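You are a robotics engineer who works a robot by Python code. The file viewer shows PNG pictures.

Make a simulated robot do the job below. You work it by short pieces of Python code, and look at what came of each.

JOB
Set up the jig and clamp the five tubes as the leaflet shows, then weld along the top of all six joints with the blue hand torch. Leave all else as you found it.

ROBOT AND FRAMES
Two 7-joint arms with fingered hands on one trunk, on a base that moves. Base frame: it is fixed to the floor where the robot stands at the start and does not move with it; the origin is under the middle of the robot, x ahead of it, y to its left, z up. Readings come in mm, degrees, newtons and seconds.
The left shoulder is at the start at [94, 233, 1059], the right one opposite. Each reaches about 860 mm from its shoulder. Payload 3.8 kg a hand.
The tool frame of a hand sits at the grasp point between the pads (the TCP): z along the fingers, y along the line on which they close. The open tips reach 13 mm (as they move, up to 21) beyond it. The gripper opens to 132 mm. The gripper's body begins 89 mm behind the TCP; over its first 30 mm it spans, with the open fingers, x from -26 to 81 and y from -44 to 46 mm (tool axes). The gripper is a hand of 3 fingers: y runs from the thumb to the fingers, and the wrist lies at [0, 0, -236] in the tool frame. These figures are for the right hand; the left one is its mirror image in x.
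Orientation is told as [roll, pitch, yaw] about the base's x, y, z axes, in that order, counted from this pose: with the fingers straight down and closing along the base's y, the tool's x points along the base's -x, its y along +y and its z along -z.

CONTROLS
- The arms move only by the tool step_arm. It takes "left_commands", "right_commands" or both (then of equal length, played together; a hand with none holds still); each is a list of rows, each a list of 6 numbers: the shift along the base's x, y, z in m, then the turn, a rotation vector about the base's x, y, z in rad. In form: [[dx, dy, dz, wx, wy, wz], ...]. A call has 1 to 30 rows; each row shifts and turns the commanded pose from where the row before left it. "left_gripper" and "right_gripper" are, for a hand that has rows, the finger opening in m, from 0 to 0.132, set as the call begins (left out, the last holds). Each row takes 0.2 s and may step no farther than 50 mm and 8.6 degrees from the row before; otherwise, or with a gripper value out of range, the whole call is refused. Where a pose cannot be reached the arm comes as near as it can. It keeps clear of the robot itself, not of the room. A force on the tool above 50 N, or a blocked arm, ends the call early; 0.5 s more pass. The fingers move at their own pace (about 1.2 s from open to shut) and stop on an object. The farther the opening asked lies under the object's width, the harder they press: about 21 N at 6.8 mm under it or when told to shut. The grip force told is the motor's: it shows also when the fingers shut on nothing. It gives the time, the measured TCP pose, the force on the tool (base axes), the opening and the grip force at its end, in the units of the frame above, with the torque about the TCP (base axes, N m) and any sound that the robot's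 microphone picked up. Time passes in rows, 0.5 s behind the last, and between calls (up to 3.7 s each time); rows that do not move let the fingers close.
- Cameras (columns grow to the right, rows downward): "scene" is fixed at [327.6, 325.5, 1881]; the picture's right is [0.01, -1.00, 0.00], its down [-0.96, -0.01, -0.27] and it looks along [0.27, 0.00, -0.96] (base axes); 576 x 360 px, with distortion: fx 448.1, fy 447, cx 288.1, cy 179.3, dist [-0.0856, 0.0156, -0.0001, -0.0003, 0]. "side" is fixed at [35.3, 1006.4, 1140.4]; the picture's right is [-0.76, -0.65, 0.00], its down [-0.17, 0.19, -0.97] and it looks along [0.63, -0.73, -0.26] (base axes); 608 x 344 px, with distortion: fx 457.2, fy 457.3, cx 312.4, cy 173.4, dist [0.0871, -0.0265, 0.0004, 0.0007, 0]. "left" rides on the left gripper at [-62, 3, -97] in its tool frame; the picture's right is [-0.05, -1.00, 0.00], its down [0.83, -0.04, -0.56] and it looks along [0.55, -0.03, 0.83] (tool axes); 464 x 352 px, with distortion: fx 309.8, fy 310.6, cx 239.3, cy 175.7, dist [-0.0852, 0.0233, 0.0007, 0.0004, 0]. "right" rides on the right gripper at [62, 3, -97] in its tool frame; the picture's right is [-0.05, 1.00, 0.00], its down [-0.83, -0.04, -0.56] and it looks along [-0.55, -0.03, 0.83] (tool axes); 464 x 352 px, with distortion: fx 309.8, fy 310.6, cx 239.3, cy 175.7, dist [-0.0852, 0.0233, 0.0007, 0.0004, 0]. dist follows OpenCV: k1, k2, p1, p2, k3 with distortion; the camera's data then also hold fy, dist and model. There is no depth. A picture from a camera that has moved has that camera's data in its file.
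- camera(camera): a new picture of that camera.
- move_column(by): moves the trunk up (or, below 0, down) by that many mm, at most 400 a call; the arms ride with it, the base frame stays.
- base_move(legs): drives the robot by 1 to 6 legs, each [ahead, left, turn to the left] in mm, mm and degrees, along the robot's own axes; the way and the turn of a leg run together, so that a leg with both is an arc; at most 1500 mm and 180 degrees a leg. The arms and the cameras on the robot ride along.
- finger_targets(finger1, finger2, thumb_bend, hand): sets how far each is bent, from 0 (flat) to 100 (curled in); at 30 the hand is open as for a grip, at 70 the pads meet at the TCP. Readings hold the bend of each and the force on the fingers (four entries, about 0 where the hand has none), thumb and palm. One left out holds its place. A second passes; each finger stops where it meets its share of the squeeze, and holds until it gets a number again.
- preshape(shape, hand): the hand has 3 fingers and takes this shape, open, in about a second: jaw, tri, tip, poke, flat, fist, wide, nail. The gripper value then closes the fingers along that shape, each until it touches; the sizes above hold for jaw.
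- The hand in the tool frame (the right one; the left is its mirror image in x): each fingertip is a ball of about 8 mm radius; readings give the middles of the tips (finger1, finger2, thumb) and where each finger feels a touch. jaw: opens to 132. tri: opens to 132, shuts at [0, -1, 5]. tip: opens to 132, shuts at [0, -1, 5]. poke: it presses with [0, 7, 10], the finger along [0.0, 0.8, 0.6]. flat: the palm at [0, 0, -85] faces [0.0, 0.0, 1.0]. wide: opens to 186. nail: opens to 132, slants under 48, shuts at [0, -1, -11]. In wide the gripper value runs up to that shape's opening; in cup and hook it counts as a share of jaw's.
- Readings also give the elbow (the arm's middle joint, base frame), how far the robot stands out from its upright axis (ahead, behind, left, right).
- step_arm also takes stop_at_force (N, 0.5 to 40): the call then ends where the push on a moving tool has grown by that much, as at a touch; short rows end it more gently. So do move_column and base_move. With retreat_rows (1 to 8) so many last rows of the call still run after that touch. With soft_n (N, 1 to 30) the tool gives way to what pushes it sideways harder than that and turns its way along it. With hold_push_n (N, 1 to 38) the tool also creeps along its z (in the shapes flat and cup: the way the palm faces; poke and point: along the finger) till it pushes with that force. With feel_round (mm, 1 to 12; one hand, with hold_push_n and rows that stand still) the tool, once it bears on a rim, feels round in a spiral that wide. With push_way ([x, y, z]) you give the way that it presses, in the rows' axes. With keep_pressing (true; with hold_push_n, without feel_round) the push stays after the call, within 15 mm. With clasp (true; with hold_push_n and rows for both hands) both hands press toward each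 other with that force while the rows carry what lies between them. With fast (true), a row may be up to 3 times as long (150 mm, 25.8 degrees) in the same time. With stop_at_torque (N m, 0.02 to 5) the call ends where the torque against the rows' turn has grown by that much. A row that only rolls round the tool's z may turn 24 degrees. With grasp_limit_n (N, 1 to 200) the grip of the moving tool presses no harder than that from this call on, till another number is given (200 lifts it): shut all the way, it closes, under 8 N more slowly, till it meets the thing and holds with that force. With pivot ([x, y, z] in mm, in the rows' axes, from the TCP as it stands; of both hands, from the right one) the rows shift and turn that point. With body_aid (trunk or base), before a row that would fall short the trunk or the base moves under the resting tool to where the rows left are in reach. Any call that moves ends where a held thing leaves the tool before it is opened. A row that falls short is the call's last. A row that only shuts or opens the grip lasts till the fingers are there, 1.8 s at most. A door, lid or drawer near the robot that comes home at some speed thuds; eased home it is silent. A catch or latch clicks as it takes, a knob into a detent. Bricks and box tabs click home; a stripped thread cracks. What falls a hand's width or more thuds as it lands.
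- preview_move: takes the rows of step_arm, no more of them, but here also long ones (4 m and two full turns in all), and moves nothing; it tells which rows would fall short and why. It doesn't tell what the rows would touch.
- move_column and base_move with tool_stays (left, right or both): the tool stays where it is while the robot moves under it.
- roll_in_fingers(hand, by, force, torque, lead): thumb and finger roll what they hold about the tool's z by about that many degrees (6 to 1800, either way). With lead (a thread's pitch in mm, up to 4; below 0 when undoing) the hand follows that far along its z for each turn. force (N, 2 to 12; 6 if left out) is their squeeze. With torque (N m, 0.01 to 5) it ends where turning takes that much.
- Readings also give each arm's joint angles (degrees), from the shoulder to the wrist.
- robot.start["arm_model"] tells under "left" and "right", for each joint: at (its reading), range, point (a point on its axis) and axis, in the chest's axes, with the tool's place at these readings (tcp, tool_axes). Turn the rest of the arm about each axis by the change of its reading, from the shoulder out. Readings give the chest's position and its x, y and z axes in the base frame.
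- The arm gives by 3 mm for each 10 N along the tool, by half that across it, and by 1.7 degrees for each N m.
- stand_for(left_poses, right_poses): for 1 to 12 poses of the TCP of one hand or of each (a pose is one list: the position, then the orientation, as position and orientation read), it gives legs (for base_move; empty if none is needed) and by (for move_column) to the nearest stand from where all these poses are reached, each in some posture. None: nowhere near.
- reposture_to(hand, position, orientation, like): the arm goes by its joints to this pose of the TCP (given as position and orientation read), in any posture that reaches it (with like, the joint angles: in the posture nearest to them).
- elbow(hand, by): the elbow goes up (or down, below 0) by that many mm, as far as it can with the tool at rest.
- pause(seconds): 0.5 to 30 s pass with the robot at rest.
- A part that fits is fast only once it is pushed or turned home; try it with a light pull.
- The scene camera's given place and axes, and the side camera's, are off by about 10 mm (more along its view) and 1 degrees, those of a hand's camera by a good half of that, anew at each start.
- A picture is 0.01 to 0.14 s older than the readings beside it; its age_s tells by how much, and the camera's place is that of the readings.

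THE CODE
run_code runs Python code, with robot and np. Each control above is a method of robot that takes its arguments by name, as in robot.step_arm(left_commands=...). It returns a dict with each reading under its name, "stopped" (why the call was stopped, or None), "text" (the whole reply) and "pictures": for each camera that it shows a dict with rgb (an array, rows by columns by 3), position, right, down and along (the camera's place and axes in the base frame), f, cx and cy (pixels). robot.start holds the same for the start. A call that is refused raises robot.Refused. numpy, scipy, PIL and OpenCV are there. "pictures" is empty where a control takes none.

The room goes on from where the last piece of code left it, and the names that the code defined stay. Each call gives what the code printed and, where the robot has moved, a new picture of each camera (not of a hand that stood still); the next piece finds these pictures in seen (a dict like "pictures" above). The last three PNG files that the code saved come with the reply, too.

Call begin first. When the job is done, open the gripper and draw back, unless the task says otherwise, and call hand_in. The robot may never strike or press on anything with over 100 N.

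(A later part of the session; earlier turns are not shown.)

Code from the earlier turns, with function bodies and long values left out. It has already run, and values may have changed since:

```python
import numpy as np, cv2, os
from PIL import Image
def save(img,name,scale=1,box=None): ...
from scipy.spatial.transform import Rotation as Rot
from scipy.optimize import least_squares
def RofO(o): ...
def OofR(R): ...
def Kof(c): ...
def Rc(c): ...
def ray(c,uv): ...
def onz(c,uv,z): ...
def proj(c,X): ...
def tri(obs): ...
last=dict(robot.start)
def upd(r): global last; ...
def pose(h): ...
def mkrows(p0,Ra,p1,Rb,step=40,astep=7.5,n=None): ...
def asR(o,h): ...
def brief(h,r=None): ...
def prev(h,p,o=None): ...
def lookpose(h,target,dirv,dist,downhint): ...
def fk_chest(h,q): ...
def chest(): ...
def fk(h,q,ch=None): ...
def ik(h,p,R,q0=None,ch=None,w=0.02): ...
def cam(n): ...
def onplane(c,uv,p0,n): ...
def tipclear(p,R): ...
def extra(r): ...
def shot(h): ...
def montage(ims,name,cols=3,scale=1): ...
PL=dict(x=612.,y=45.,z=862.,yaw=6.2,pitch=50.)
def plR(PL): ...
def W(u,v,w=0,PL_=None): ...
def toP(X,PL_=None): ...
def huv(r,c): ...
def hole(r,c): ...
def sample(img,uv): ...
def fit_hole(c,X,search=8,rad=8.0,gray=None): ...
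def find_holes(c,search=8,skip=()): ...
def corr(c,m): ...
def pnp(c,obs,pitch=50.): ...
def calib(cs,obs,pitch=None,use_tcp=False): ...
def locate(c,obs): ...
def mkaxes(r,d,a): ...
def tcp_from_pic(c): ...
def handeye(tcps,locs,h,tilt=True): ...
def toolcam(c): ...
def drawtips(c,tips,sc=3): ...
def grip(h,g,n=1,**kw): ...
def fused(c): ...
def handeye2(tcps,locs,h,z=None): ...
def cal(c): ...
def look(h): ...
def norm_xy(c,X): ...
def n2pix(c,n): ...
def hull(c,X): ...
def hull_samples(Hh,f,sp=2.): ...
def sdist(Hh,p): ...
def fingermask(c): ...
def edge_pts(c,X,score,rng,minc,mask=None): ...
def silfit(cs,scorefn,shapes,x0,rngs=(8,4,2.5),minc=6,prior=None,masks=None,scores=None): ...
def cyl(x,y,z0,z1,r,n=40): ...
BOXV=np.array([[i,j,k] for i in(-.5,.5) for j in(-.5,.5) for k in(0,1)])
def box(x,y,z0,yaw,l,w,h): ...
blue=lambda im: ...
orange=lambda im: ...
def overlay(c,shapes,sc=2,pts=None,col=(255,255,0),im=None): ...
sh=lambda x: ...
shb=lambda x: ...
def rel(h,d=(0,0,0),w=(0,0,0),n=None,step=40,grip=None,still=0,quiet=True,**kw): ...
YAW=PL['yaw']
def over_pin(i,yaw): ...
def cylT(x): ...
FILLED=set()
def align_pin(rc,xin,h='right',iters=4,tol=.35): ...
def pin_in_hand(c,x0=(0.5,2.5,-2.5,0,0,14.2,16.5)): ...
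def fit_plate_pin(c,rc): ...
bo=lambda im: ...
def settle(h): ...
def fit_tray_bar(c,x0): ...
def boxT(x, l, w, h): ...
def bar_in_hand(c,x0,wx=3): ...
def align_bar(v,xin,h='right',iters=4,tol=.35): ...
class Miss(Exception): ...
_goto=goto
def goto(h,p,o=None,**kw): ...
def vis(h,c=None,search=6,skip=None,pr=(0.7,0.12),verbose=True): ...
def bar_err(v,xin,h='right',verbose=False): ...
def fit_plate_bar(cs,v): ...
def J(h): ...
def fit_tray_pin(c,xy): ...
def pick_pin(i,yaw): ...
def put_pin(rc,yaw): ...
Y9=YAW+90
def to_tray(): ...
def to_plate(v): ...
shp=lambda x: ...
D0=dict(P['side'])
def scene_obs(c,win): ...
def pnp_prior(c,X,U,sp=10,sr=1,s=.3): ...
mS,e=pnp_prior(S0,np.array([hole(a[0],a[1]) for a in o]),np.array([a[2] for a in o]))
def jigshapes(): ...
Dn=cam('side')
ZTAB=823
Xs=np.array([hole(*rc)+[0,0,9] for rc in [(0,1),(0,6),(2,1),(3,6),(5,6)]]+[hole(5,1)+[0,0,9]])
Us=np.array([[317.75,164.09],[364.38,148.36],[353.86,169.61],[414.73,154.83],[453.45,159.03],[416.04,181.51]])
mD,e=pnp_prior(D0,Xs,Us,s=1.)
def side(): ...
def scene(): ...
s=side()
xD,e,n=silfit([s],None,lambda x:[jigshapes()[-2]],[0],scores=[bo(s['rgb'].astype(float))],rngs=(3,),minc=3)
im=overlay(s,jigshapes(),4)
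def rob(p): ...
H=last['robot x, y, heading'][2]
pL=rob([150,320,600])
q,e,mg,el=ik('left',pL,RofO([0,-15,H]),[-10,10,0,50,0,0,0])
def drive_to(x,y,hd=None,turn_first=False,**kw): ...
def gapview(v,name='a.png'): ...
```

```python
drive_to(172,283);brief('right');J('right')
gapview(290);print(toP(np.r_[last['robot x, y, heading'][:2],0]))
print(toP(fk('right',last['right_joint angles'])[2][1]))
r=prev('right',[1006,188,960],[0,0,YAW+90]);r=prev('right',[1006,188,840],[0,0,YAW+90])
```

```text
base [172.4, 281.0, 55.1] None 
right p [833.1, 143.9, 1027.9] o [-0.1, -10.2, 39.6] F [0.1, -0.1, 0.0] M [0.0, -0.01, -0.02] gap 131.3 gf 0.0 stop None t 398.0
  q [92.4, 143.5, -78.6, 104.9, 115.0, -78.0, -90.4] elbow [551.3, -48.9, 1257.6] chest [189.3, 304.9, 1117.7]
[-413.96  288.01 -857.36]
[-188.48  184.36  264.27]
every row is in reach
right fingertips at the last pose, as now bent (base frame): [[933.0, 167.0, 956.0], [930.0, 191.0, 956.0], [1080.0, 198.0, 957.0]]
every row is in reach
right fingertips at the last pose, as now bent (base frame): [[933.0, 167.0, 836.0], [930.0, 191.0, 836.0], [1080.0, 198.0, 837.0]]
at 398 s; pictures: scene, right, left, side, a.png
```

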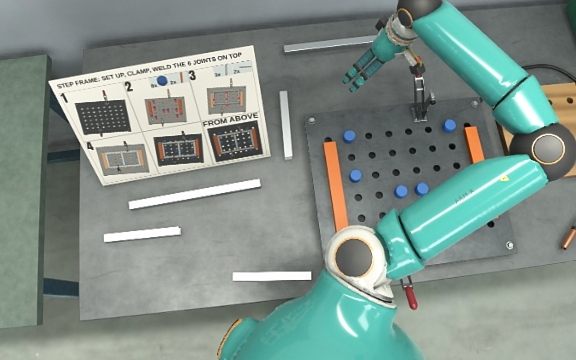

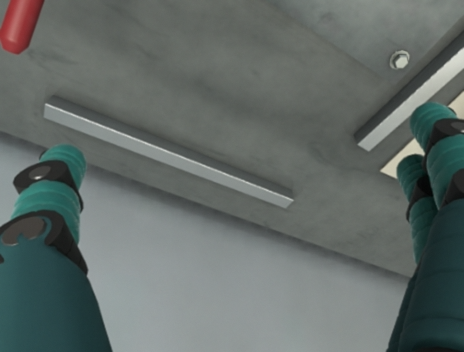

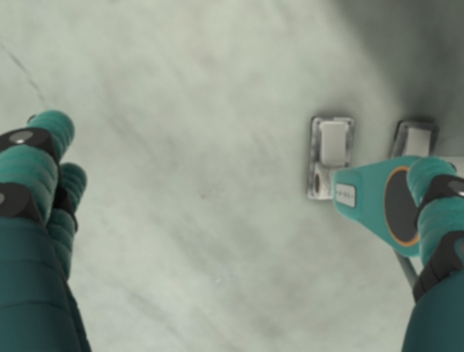

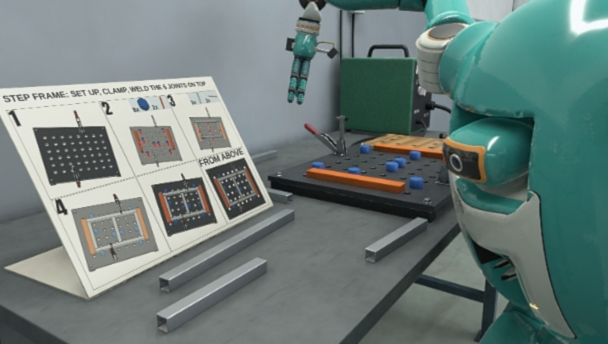

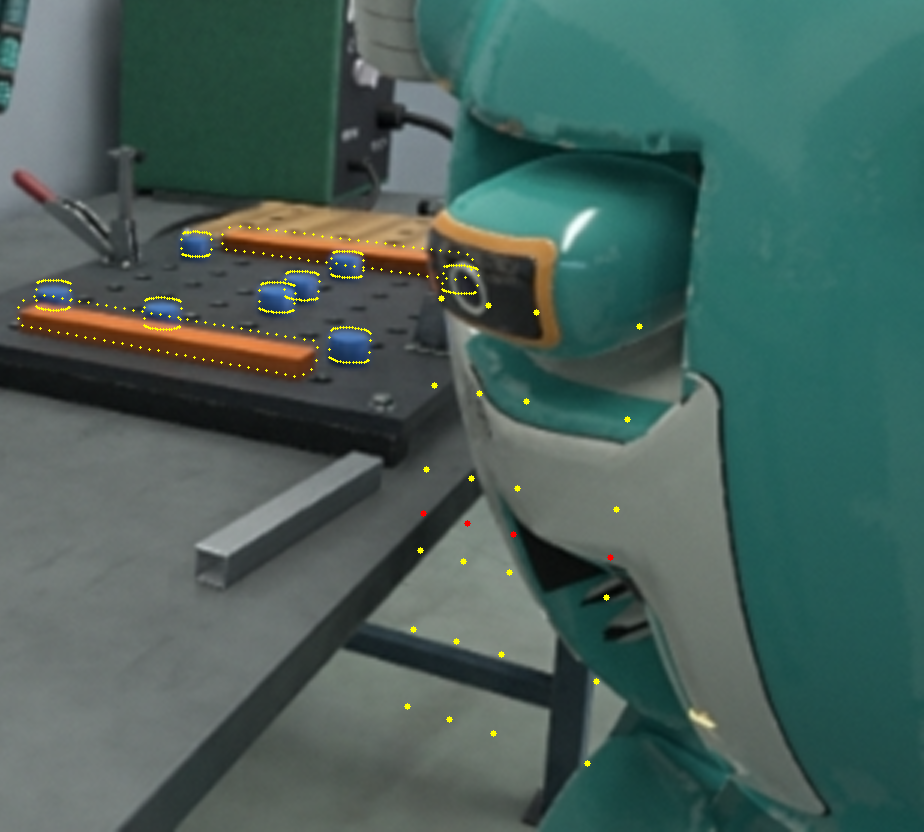

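```python
settle('right');cA=look('right')
def register(cs,search=14):
    global PL
    obs=[find_holes(c,search,FILLED) for c in cs]
    def f(x):
        q=dict(x=x[0],y=x[1],z=x[2],yaw=x[3]);o=[]
        for k,(c,ob) in enumerate(zip(cs,obs)):
            m=x[4+6*k:10+6*k];X=np.array([W(*huv(a[0],a[1]),PL_=q) for a in ob]);U=np.array([a[2] for a in ob])
            o+= [(proj(corr(c,m),X)-U).ravel()/.15,m[:3]/.6,m[3:]/.08]
        return np.r_[np.concatenate(o),(x[2]-PL['z'])/2]
    s=least_squares(f,np.r_[PL['x'],PL['y'],PL['z'],PL['yaw'],np.zeros(6*len(cs))],loss='soft_l1',f_scale=2)
    print('register n',[len(o) for o in obs],'change',s.x[:4]-[PL['x'],PL['y'],PL['z'],PL['yaw']],'rms',np.sqrt(np.mean(s.fun**2)).round(2))
    PL.update(x=s.x[0],y=s.x[1],z=s.x[2],yaw=s.x[3])
    global YAW,Y9
    YAW=PL['yaw'];Y9=YAW+90
cs=[]
for uv,o in (((170,90,150),[0,0,YAW-90]),((170,60,150),[0,0,YAW-130])):
    _goto('right',W(*uv),o,quiet=True);J('right');settle('right');cs.append(look('right'))
register(cs);print(PL)
print('back edge',toP(onz(cA,[(230,219),(400,270),(100,172)],ZTAB)))
print('L2 ends',toP(onz(cA,[(44,118),(287,208)],ZTAB+20)))
save(cA['rgb'],'a.png',2.5)
```

```text
q [71.5, 145.7, -69.2, 112.9, 124.5, -74.0, 34.9] elbow [542.0, -18.0, 1314.3] chest [187.7, 303.3, 1118.5]
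  q [79.7, 146.7, -75.9, 110.8, 120.9, -77.6, 71.7] elbow [534.9, -37.0, 1292.4] chest [188.2, 304.2, 1116.8]
register n [16, 23] change [ 1.24 -0.13  0.41 -0.01] rms 0.41
{'x': np.float64(620.1154759572678), 'y': np.float64(46.41816512632747), 'z': np.float64(857.7628481936771), 'yaw': np.float64(7.115113156635896), 'pitch': 50.0}
back edge [[491.96 206.12 -34.76]
 [471.77 577.67 -34.76]
 [490.27   5.6  -34.76]]
L2 ends [[415.89 -66.15 -14.76]
 [408.27 251.76 -14.76]]
at 404 s; pictures: scene, right, side, a.png
```

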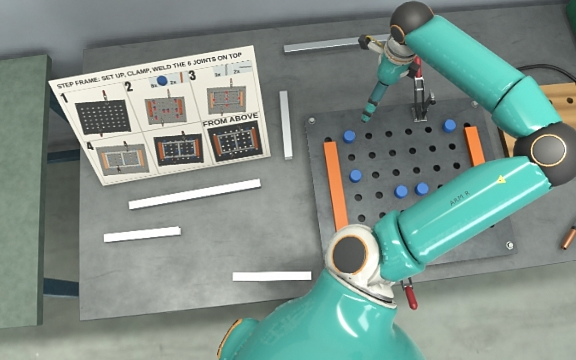

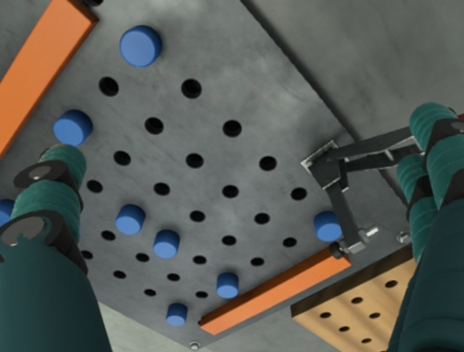

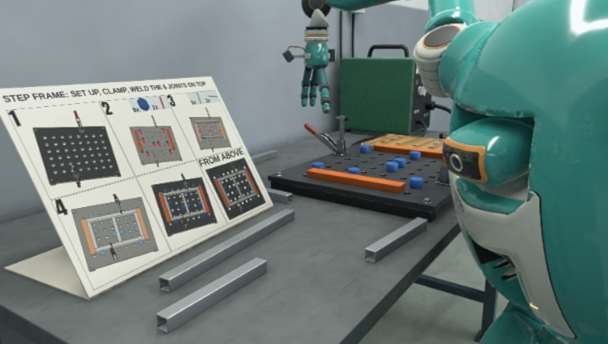

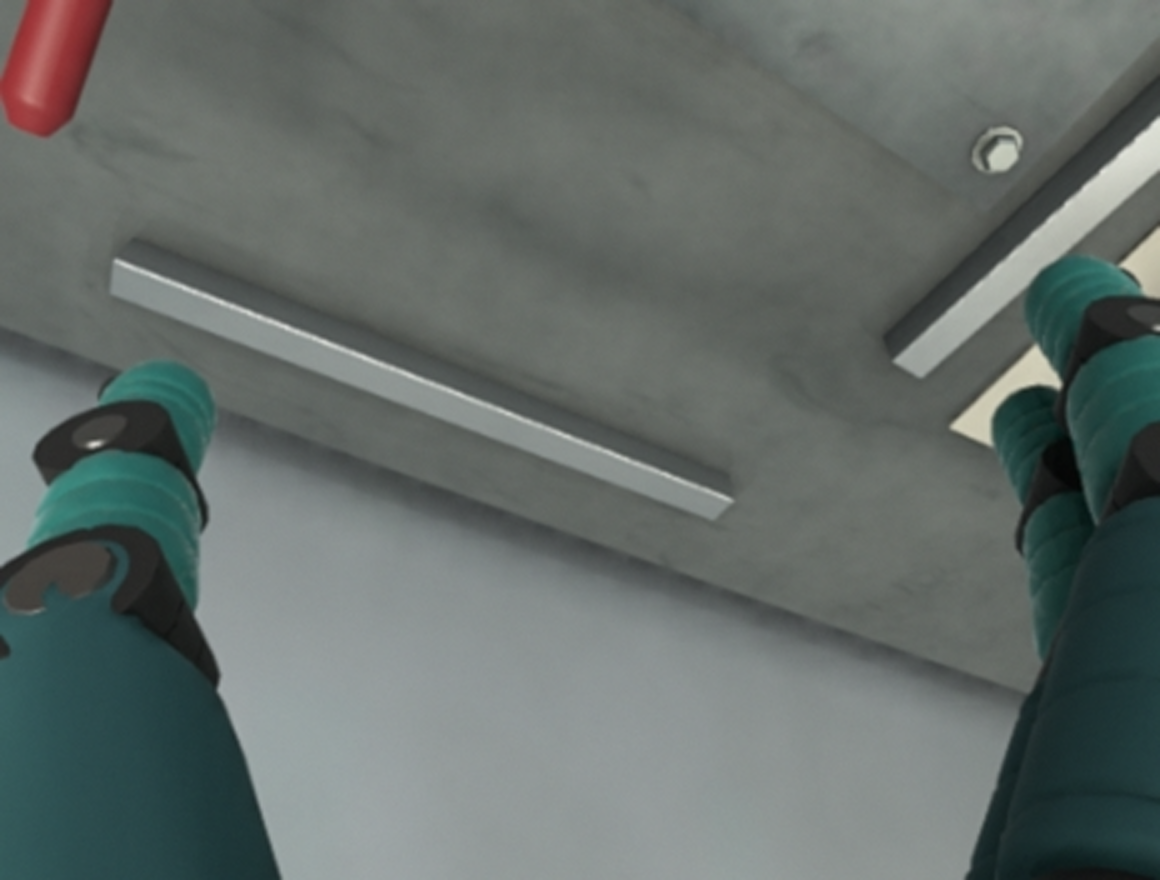

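```python
tv=[cA]
goto('right',W(280,110,150),[0,0,YAW-60],grip=40,quiet=True)
for uv,o in (((320,60,130),[0,0,YAW]),((385,130,110),[0,0,YAW+70]),((395,60,110),[0,0,YAW-80])):
    goto('right',W(*uv),o,quiet=True);J('right');settle('right');tv.append(look('right'))
montage([c['rgb'] for c in tv],'a.png',2,1.5)
```

```text
q [83.6, 120.7, -77.4, 72.8, 114.7, -85.3, -68.8] elbow [652.9, 27.3, 1233.6] chest [188.4, 304.3, 1116.8]
  q [94.8, 101.2, -80.9, 50.7, 107.5, -90.9, -140.1] elbow [710.5, 115.0, 1191.2] chest [189.6, 305.1, 1114.6]
  q [86.2, 100.5, -77.7, 37.8, 109.9, -91.2, -3.0] elbow [708.9, 109.9, 1188.6] chest [188.4, 302.9, 1119.4]
at 416 s; pictures: scene, right, side, a.png
```

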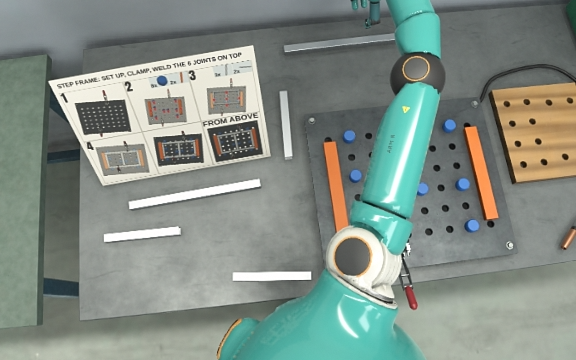

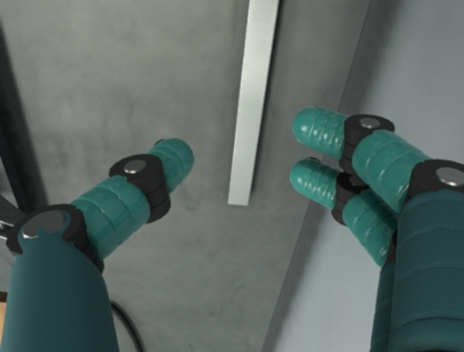

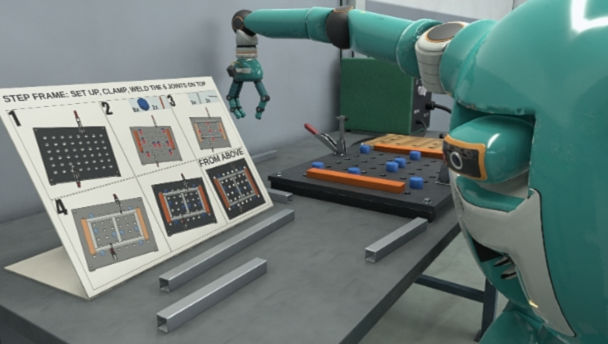

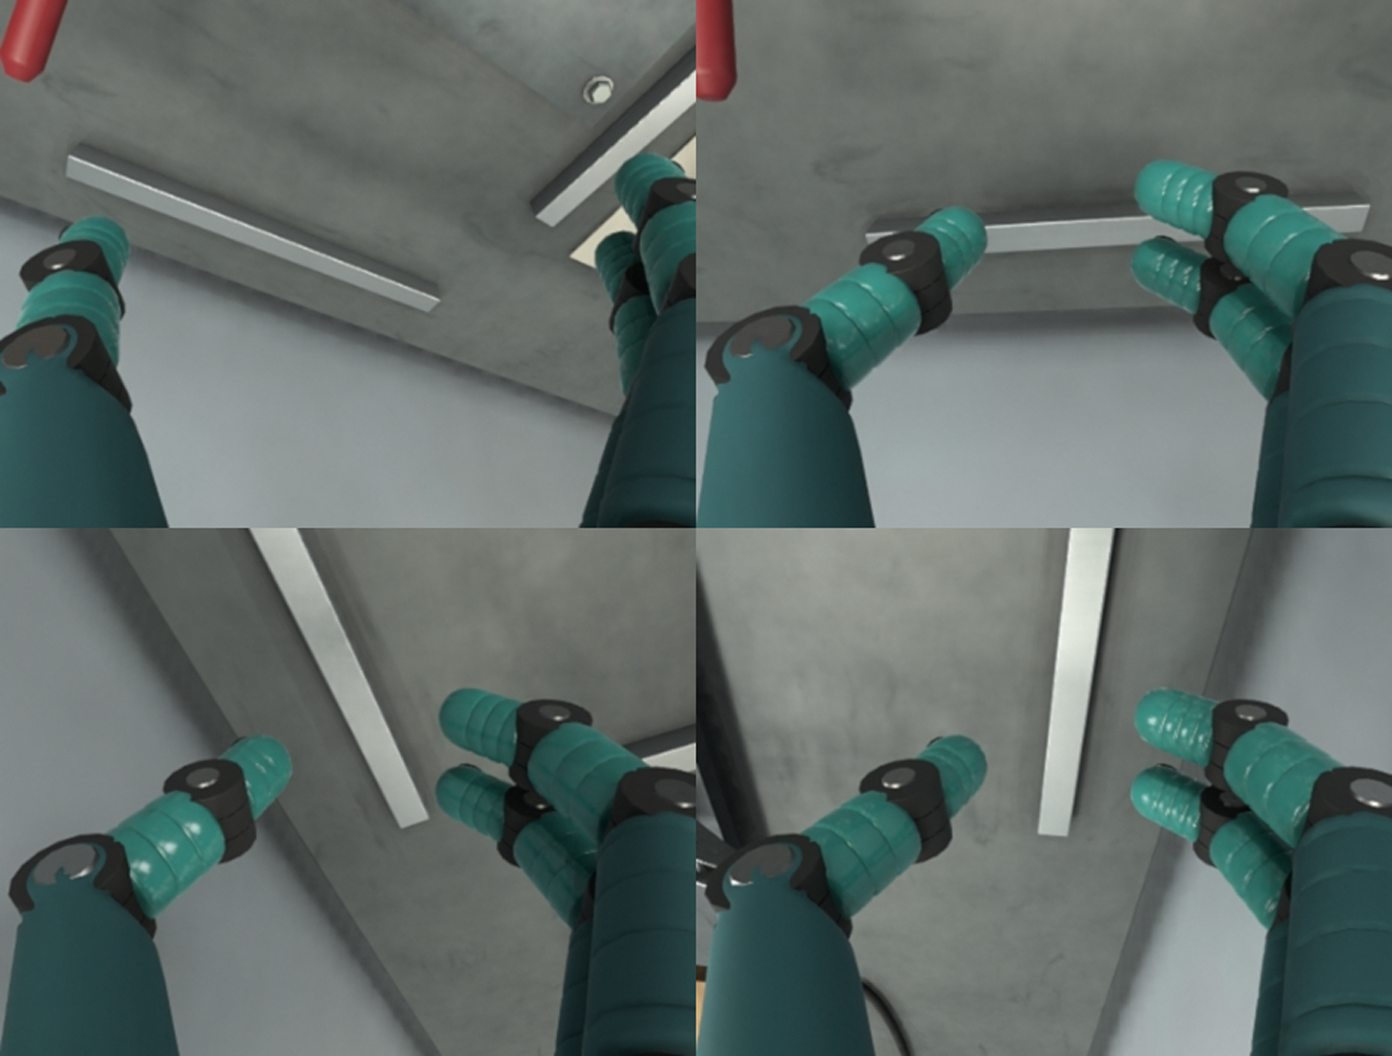

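```python
gray=lambda im: im.mean(2)
RECT=np.array([[-.5,-.5,0],[.5,-.5,0],[.5,.5,0],[-.5,.5,0]])
def rect(x,y,z,yaw,l,w,pitch=0): return (RECT*[l,w,0])@Rot.from_euler('yz',[pitch,yaw],degrees=True).as_matrix().T+[x,y,z]
x0=W(402,92.5,-14.7)
xt,e,n=silfit(tv,gray,lambda x:[rect(*x)],[x0[0],x0[1],x0[2],YAW+91.2,318,20],rngs=(6,3,2.5),minc=4);print(xt,e,n,toP(xt[:3]))
montage([overlay(c,[rect(*xt)],3)[max(0,a):a+450,b:b+600] for c,a,b in zip(tv,(250,300,300,300),(50,750,450,450))],'a.png',2)
```

```text
[1009.94  188.31  839.58   98.11  321.32   19.64] 0.13930670310436466 882 [404.4   92.52 -18.18]
at 416 s; pictures: a.png
```

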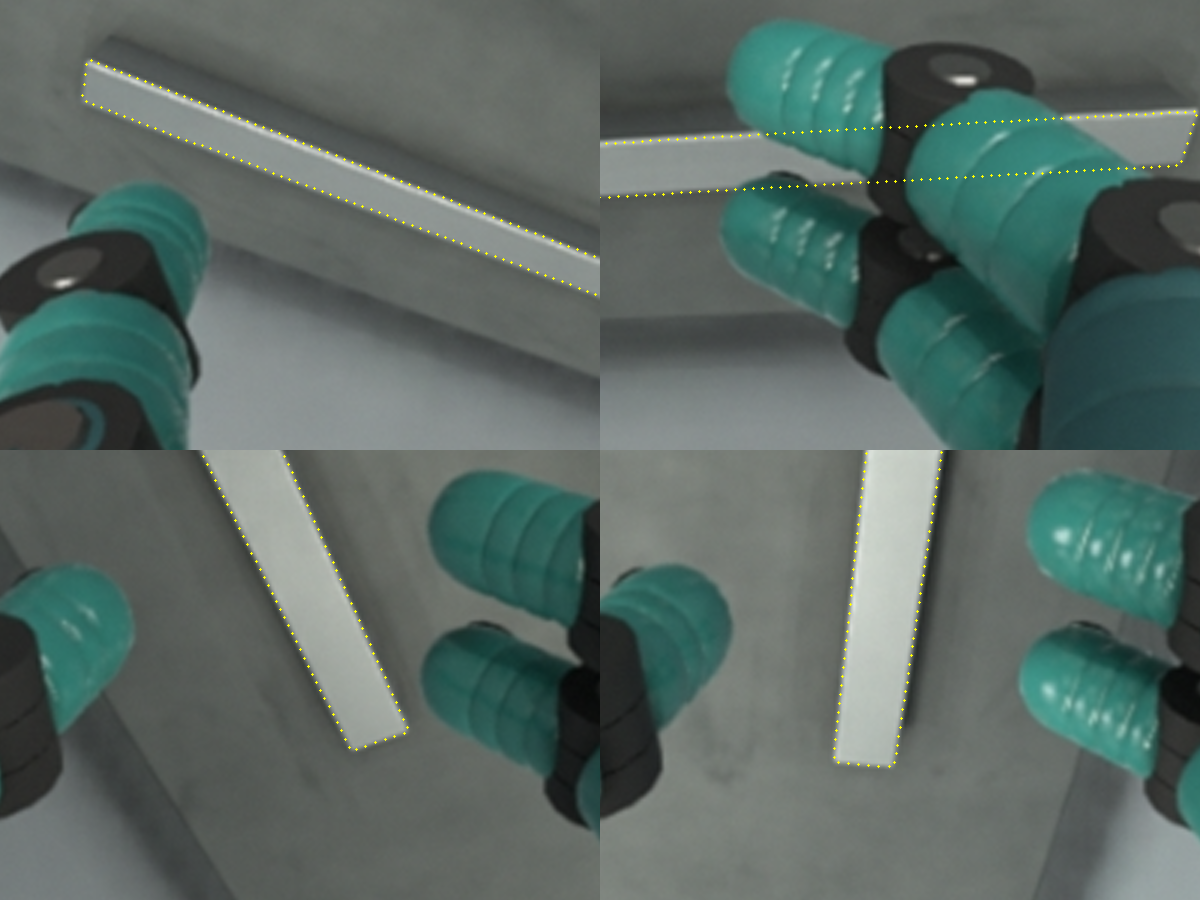

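```python
ZTT=839.8;TW=19.6
def fit_tube(c,x0,l,wx=1.):
    x0=np.array(x0,float);a=np.radians(x0[2]);ax=np.array([np.cos(a),np.sin(a)])
    return silfit([c],gray,lambda x:[rect(x[0],x[1],x[3],x[2],l,TW)],np.r_[x0,ZTT],rngs=(8,4,2.5),minc=4,prior=lambda x:[(x[:2]-x0[:2])@ax*wx,(x[3]-ZTT)*3])
def pick_tube(ctr,yawt,l,hyaw,ztcp,along=0,force=22,opening=36):
    # hyaw: hand yaw, parallel to the tube axis
    R=RofO([0,0,hyaw]);a=np.radians(yawt)
    tg=np.r_[ctr,0]+R@[along,0,0]
    goto('right',tg+[0,0,ZTT+70],R,grip=opening,quiet=True)
    goto('right',tg+[0,0,ZTT+22],R,quiet=True);settle('right');J('right')
    c=look('right');x,e,n=fit_tube(c,[*ctr,yawt],l);print('tube',x-[*ctr,yawt,ZTT],round(e,2),n)
    assert np.linalg.norm(x[:2]-ctr)<4 and abs(x[2]-yawt)<2 and n>100
    Rt=RofO([0,0,hyaw+x[2]-yawt]);p,R=c['ftcp']
    d=np.r_[x[:2],p[2]]+Rt@[along,.3,0]-p;w=np.degrees(Rot.from_matrix(Rt@R.T).as_rotvec())
    rel('right',d*.8,w*.8)
    r=rel('right',[0,0,ztcp-p[2]],step=4,stop_at_force=3.5,quiet=False)
    assert last['right_position'][2]<ztcp+3.5,'stopped high'
    r=grip('right',8,grasp_limit_n=force);settle('right');brief('right');print(r['right_finger forces'],r.get('right_touch'))
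    assert 13<r['right_finger_gap']<23
    return x
def tube_in_hand(c,x0,l,wx=300):
    x0=np.array(x0,float)
    return silfit([toolcam(c)],gray,lambda x:[rect(x[0],x[1],x[2],x[4],l,TW,x[3])],x0,rngs=(8,4,2.5),minc=4,prior=lambda x:[(x[0]-x0[0])*wx])
LL=321.
x=pick_tube(xt[:2],xt[3],LL,xt[3]-180,836.)
cg=look('right');p,R=cg['ftcp'];t0=np.r_[R.T@(np.r_[(x[:2]+xt[:2])/2,ZTT]-p),0,0];print(t0)
tg_=tube_in_hand(cg,t0,LL);print(tg_)
Image.fromarray(overlay(toolcam(cg),[rect(*tg_[0][:3],tg_[0][4],LL,TW,tg_[0][3])],2)).save('a.png')
```

```text
q [73.3, 93.4, -77.5, 39.4, 117.1, -78.2, 9.0] elbow [720.4, 127.2, 1145.9] chest [188.4, 302.9, 1119.4]
tube [ 0.   -0.78 -0.03  0.76] 0.18 350
right p [1010.1, 186.0, 836.6] o [0.0, 0.1, -82.1] F [0.3, 0.8, 0.4] M [-0.02, 0.0, 0.02] gap 35.9 gf 0.1 stop None t 420.4
right p [1009.5, 187.7, 835.2] o [0.0, 0.1, -82.1] F [-0.3, 0.3, 0.2] M [-0.02, -0.01, -0.02] gap 18.5 gf 20.6 stop None t 421.8
[8.6, 8.6, 0.0, 0.0, 17.1, 0.1] [[12.3, 10.0, 4.4], [-12.1, 9.9, 4.3], [-0.4, -10.1, 2.6]]
[ 0.56 -0.23 -4.86  0.    0.  ]
(array([ 0.56,  0.74, -5.71, -0.7 , -0.13]), np.float64(0.12723797400842574), 292)
at 422 s; pictures: scene, right, side, a.png
```

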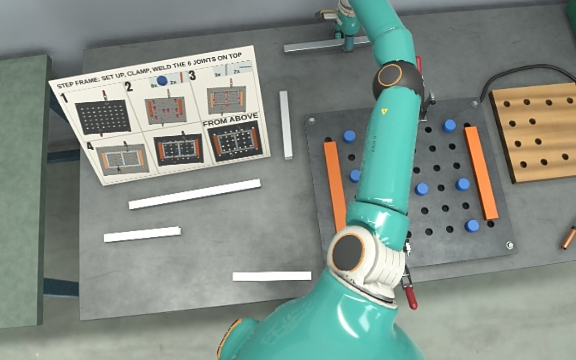

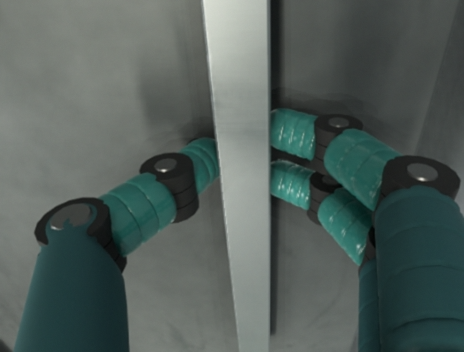

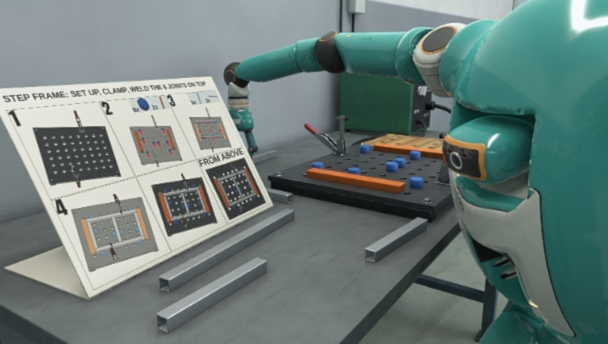

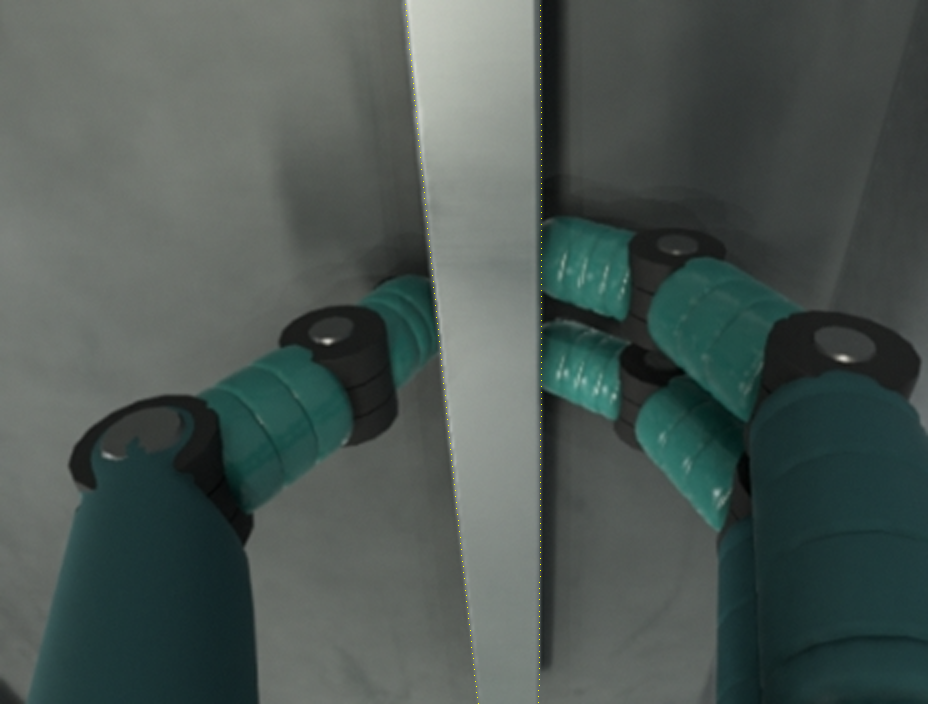

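```python
r=rel('right',[0,0,20],step=4,still=2,quiet=False,stop_at_force=10);print(r.get('right_mean force'))
tl=tube_in_hand(look('right'),tg_[0],LL);print(tl)
YH=YAW-90
goto('right',W(375,92,60),[0,0,YH],step=20,quiet=True)
goto('right',W(360,92,160),[0,0,YH],step=20,quiet=True)
goto('right',W(290,85,160),[0,0,YH],step=20);J('right')
drive_to(90,290)
drive_to(*last['robot x, y, heading'][:2],30,tool_stays='right');brief('right');J('right')
print(tube_in_hand(look('right'),tl[0],LL))
```

```text
right p [1008.8, 186.7, 856.2] o [0.0, 0.1, -82.1] F [0.2, -0.3, -2.7] M [0.0, 0.03, -0.01] gap 18.5 gf 20.9 stop None t 423.4
[-0.33, 0.3, -2.58]
(array([ 0.56,  0.39, -2.95, -3.2 , -0.41]), np.float64(0.16231831125858803), 294)
right p [897.1, 166.6, 1017.7] o [-0.1, -0.2, -82.7] F [-0.8, 1.2, -3.8] M [0.0, 0.0, 0.0] gap 17.9 gf 21.2 stop None t 427.6
  q [84.7, 124.0, -72.1, 81.5, 113.4, -89.6, 28.4] elbow [639.1, 14.6, 1245.9] chest [188.9, 303.5, 1118.8]
base [88.8, 290.2, 55.1] None 
base [90.9, 288.6, 29.8] None 
right p [816.4, 177.0, 1018.3] o [-0.3, -0.3, -82.4] F [-0.9, -0.8, -3.2] M [0.0, -0.01, 0.02] gap 17.2 gf 20.8 stop None t 433.3
  q [100.3, 77.0, -59.9, 61.7, 91.3, -104.8, 31.3] elbow [572.5, 18.4, 1180.4] chest [113.7, 303.9, 1120.5]
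(array([ 0.56, -0.05, -0.96, -2.61, -0.07]), np.float64(0.13272558747233099), 290)
at 433 s; pictures: scene, right, left, side
```

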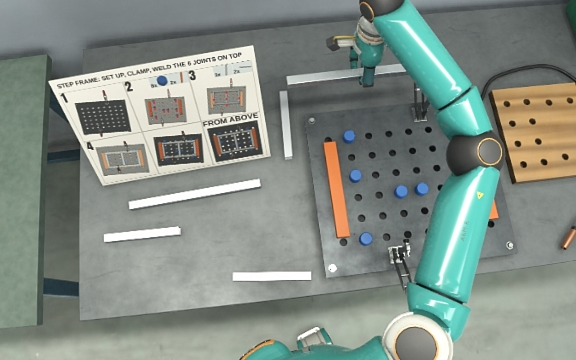

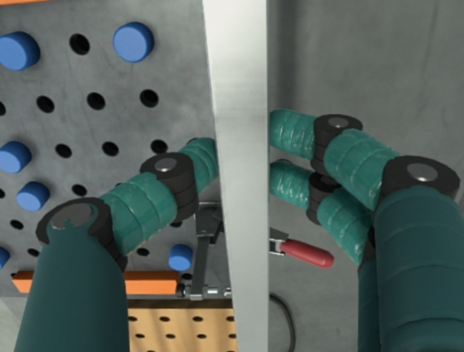

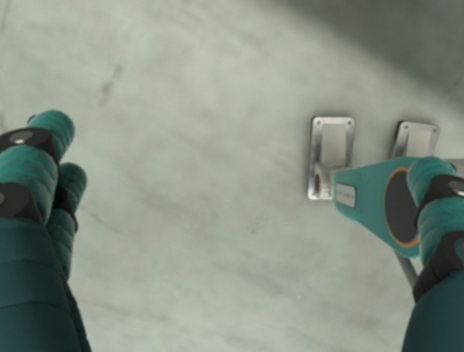

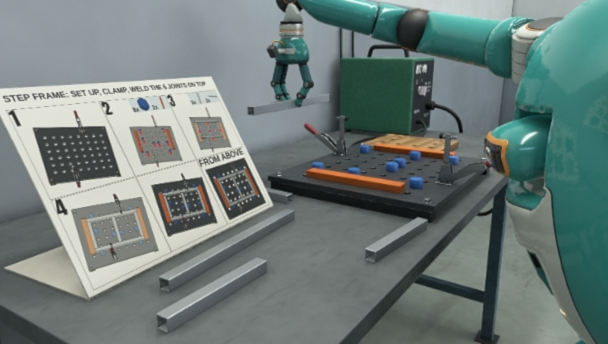

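```python
goto('right',W(90,60,160),[0,0,YH],step=20,quiet=True)
goto('right',W(90,0,100),[0,0,YH],step=20,quiet=True)
goto('right',W(90,0,42),[0,0,YH],step=12);settle('right');J('right')
p,R,c,n=vis('right');print(p,OofR(R))
tin=np.array([0.5,0.2,-4.5,0,-0.1])
def tube_world(c,tin,l):
    p,R=c['ftcp'];Rt=Rot.from_euler('yz',[tin[3],tin[4]],degrees=True).as_matrix()
    return ((BOXV*[l,20,20])@Rt.T+tin[:3])@R.T+p
TB=tube_world(c,tin,320)
s=side();sc=scene()
u=proj(s,TB.mean(0)).astype(int);save(overlay(s,[TB]+jigshapes()[-2:],8),'a.png',1,(8*(u[0]-70),8*(u[1]-35),8*(u[0]+70),8*(u[1]+35)))
u=proj(sc,TB.mean(0)).astype(int);save(overlay(sc,[TB]+jigshapes()[-2:],7),'b.png',1,(7*(u[0]-90),7*(u[1]-35),7*(u[0]+90),7*(u[1]+35)))
```

```text
right p [711.0, 56.6, 899.3] o [0.0, 0.0, -82.7] F [0.4, 0.0, -3.4] M [0.01, -0.03, 0.04] gap 17.5 gf 20.8 stop None t 437.9
  q [72.1, 107.4, -62.7, 99.7, 104.3, -75.3, 35.1] elbow [473.3, -117.5, 1201.8] chest [113.6, 303.8, 1120.5]
vis n 2 shift [ 0.33 -0.23  0.14 -0.02 -0.    0.01] rms 0.01
[91.05 -0.81 41.25] [  0.04  -0.   -89.9 ]
at 438 s; pictures: scene, right, side, a.png, b.png
```

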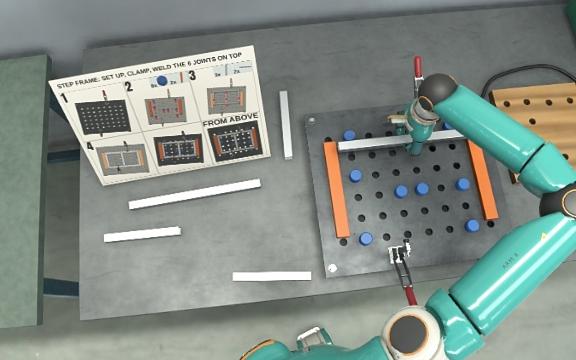

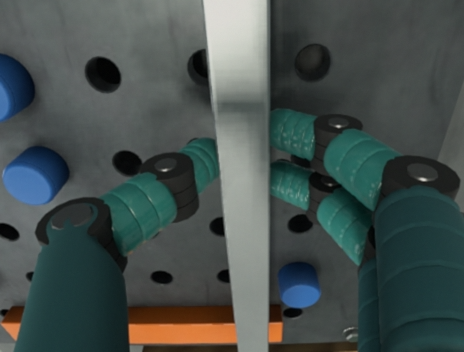

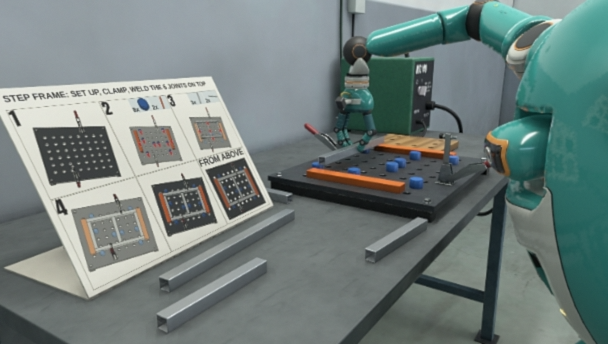

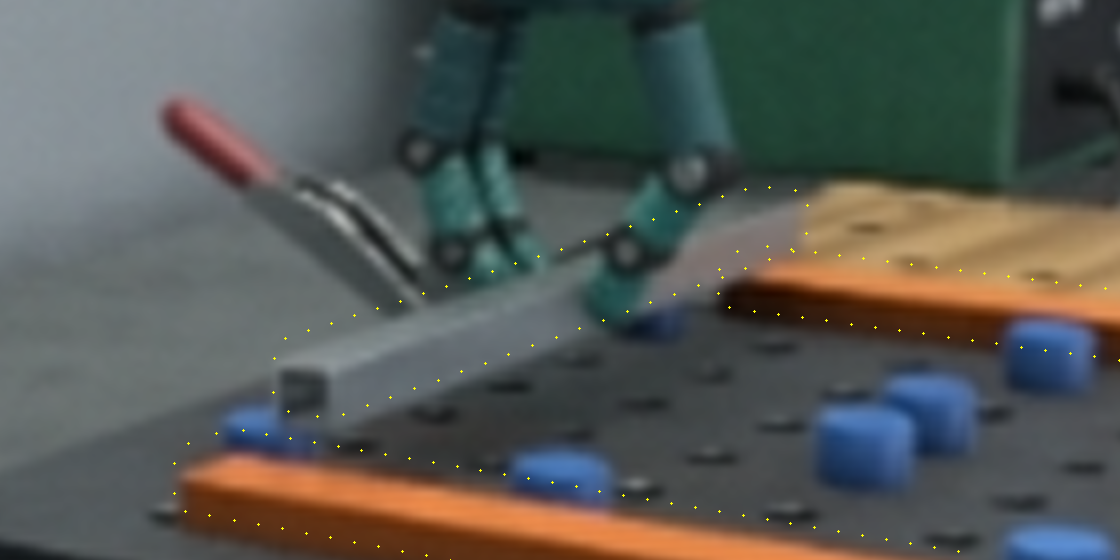

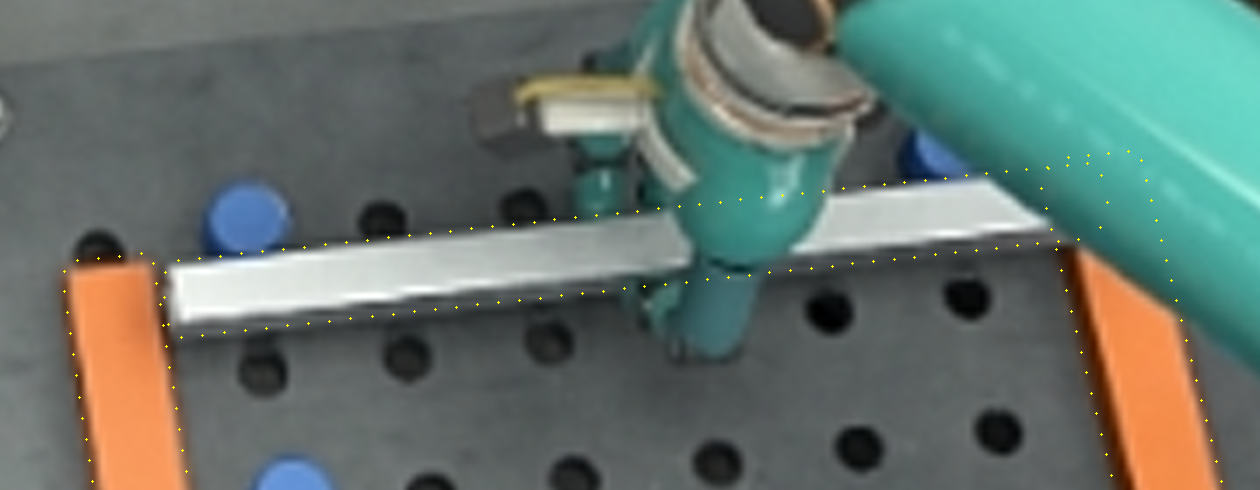

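```python
def tube_err(tgt,yaw,tin,verbose=True):
    p,R,c,n=vis('right',verbose=False);Rt=R@Rot.from_euler('yz',[tin[3],tin[4]],degrees=True).as_matrix()
    bot=p+R@tin[:3]+Rt@[0,0,20];e=np.r_[tgt,0]-bot;h=-e[2];e[2]=0
    w=np.degrees(Rot.from_matrix(RofO([0,0,yaw])@Rt.T).as_rotvec())
    if verbose: print('  err',e[:2],'rot',w,'bottom h',round(h,1),'n',n,'F',last['right_force'],'M',last['right_moment'])
    return e,w,h,c
e,w,h,c=tube_err([96,0],-90,tin)
rel('right',plR(PL)@(e+[0,0,-2]),still=1)
e,w,h,c=tube_err([96,0],-90,tin)
rel('right',plR(PL)@(e*.5+[0,0,-2]),still=1)
e,w,h,c=tube_err([96,0],-90,tin)
r=rel('right',plR(PL)@(e*.4+[0,0,-8]),step=1.5,stop_at_force=2,still=2,quiet=False)
e,w,h,c=tube_err([96,0],-90,tin)
```

```text
err [4.73 0.29] rot [ 0.    0.04 -0.2 ] bottom h 25.8 n 2 F [1.1, -0.1, -2.2] M [-0.04, 0.0, 0.02]
  err [0.48 0.39] rot [-0.06  0.02 -0.12] bottom h 23.9 n 4 F [-0.7, -0.2, -2.2] M [0.02, 0.0, 0.01]
  err [0.2  0.32] rot [-0.08  0.08 -0.18] bottom h 22.1 n 5 F [-0.8, 0.1, -3.4] M [0.02, 0.0, -0.02]
right p [715.4, 58.9, 887.7] o [0.0, 0.1, -82.7] F [0.0, -0.2, -2.4] M [0.02, 0.03, 0.0] gap 17.5 gf 20.7 stop None t 441.1
  err [-0.46 -0.46] rot [-0.01  0.08 -0.18] bottom h 14.5 n 5 F [0.0, -0.2, -2.4] M [0.02, 0.03, 0.0]
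at 441 s; pictures: scene, right, side
```

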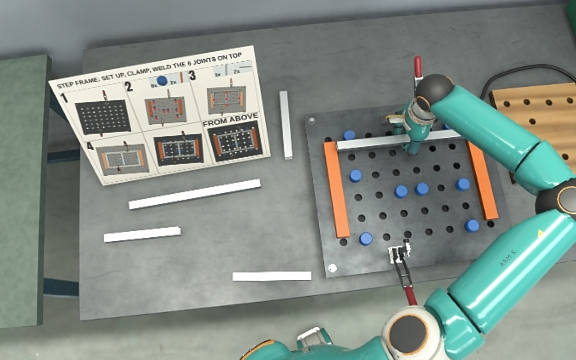

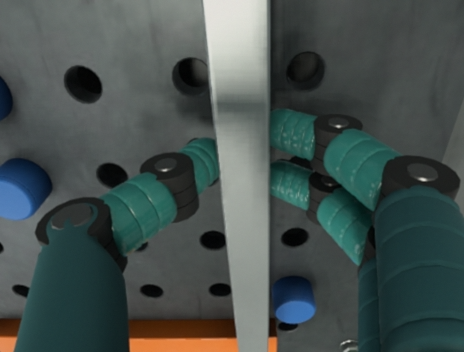

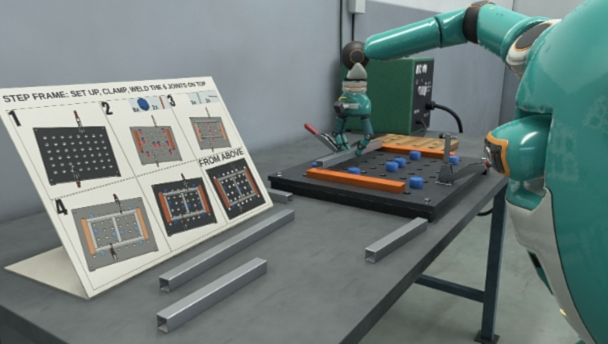

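```python
r=rel('right',[0,0,-h-3],step=1.5,stop_at_force=3.5,quiet=False)
e,w,h,c=tube_err([96,0],-90,tin)
if h<2.5:
    r=rel('right',plR(PL)@[8,0,0.7],step=1,stop_at_force=5,quiet=False)
    e,w,h,c=tube_err([101,0],-90,tin)
```

```text
right p [713.6, 58.3, 879.9] o [0.1, 0.1, -82.9] F [0.3, -0.4, -1.3] M [0.06, -0.01, -0.01] gap 17.6 gf 20.9 stop stopped in row 8 (right hand): the force on the tool changed by as much as was asked; the commanded pose now lies on the row's line, as far along as the tool got t 443.2
    stopped in row 8 (right hand): the force on the tool changed by as much as was asked; the commanded pose now lies on the row's line, as far along as the tool got
  err [-0.34 -0.79] rot [-0.1   0.13 -0.11] bottom h 7.2 n 5 F [0.3, -0.4, -1.3] M [0.06, -0.01, -0.01]
at 443 s; pictures: scene, right, side
```

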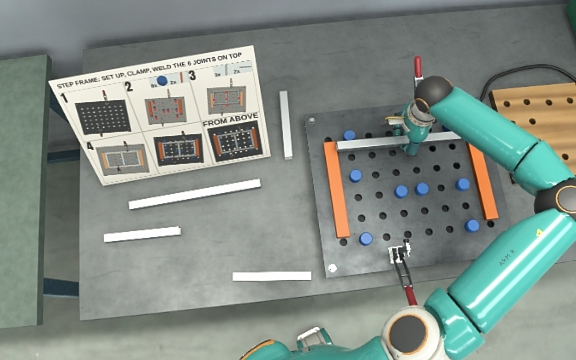

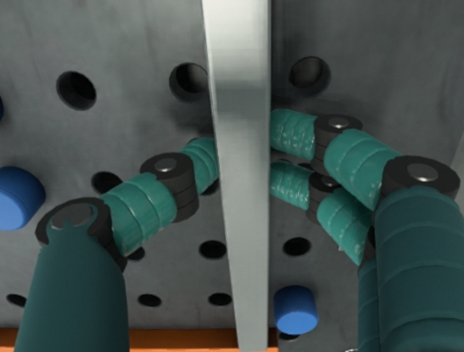

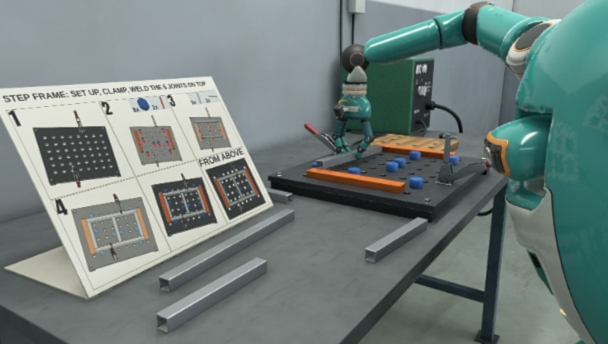

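```python
def camfit(c0,m0,shapes_scores,rngs=(5,3,2.5),sp=10,sr=1):
    m=np.array(m0,float)
    for rng in rngs:
        c=corr(c0,m);E=[]
        for X,scm,minc in shapes_scores:
            p=edge_pts(c,X,scm,rng,minc);E.append(p)
        f=lambda m:np.r_[np.concatenate([sdist(hull(corr(c0,m),X),p)*c0['f'] for (X,_,_),p in zip(shapes_scores,E) if len(p)])/.4,m[:3]/sp,m[3:]/sr]
        s=least_squares(f,m,loss='cauchy',f_scale=1.5);m=s.x
    return m,np.median(np.abs(s.fun))*.4,len(s.fun)
im=Dn['rgb'].astype(float);js=jigshapes()
mD,e,n=camfit(Dn,mD,[(X,blue(im),5) for X in js[:8]]+[(js[8],im[...,0]-im[...,2],5)]);print(mD,e,n)
def zoomview(c,X,shapes,name,sc=8,hw=70,hh=35):
    u=proj(c,X).astype(int);im=overlay(c,shapes,sc);im=im[max(0,sc*(u[1]-hh)):sc*(u[1]+hh),max(0,sc*(u[0]-hw)):sc*(u[0]+hw)]
    if name: Image.fromarray(im).save(name)
    return im
TB=tube_world(c,tin,320)
zoomview(side(),TB.mean(0),[TB]+js[8:9],'a.png',10,55,28);print(tube_in_hand(c,tl[0],LL))
print(last['right_fingertips'],last['right_touch'])
```

```text
[ -4.25  -1.64 -10.57   0.36  -0.01  -0.18] 0.19715542640885944 380
(array([ 0.56,  0.46, -5.  ,  2.22,  0.23]), np.float64(0.21616057276969464), 292)
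[[12.8, 14.7, 3.6], [-12.5, 14.8, 3.6], [0.1, -16.0, 3.4]] [[11.4, 9.8, 4.0], [-12.3, 9.8, 4.5], [-0.4, -10.7, 2.9]]
at 443 s; pictures: a.png
```

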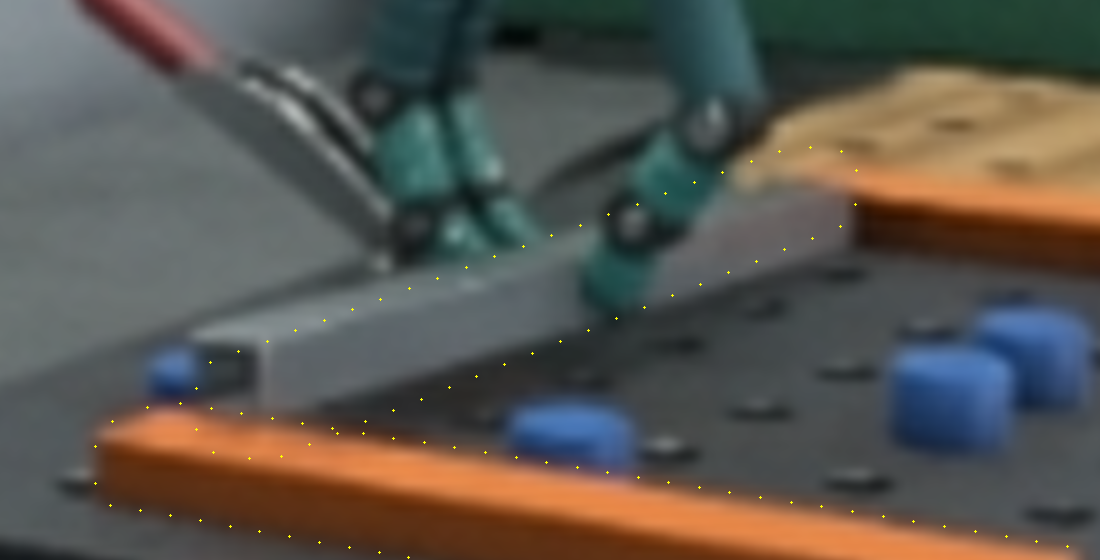

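```python
r=rel('right',plR(PL)@[0,-2.2,0],n=4,stop_at_force=3,still=2,quiet=False);print(r.get('right_mean force'))
e,w,h,c=tube_err([96,0],-90,tin)
r=rel('right',[0,0,-4],n=4,stop_at_force=4,still=2,quiet=False);print(r.get('right_mean force'))
e,w,h,c=tube_err([96,0],-90,tin)
TB=tube_world(c,tin,320);zoomview(side(),TB.mean(0),[TB]+js[8:9],'a.png',10,55,28);
```

```text
right p [715.0, 56.9, 880.9] o [0.0, -0.3, -82.8] F [0.2, 1.1, -2.2] M [-0.01, 0.01, -0.01] gap 17.6 gf 20.9 stop None t 444.5
[0.0, 1.32, -2.65]
  err [-0.53  1.3 ] rot [ 0.35  0.06 -0.15] bottom h 6.8 n 5 F [0.2, 1.1, -2.2] M [-0.01, 0.01, -0.01]
right p [715.6, 57.1, 876.1] o [0.1, -0.4, -82.8] F [-0.7, 1.8, -3.0] M [-0.03, -0.03, -0.02] gap 17.6 gf 20.8 stop None t 445.9
[-0.41, 1.54, -2.02]
  err [-0.92  1.54] rot [ 0.48  0.1  -0.12] bottom h 3.3 n 5 F [-0.7, 1.8, -3.0] M [-0.03, -0.03, -0.02]
at 446 s; pictures: scene, right, side, a.png
```

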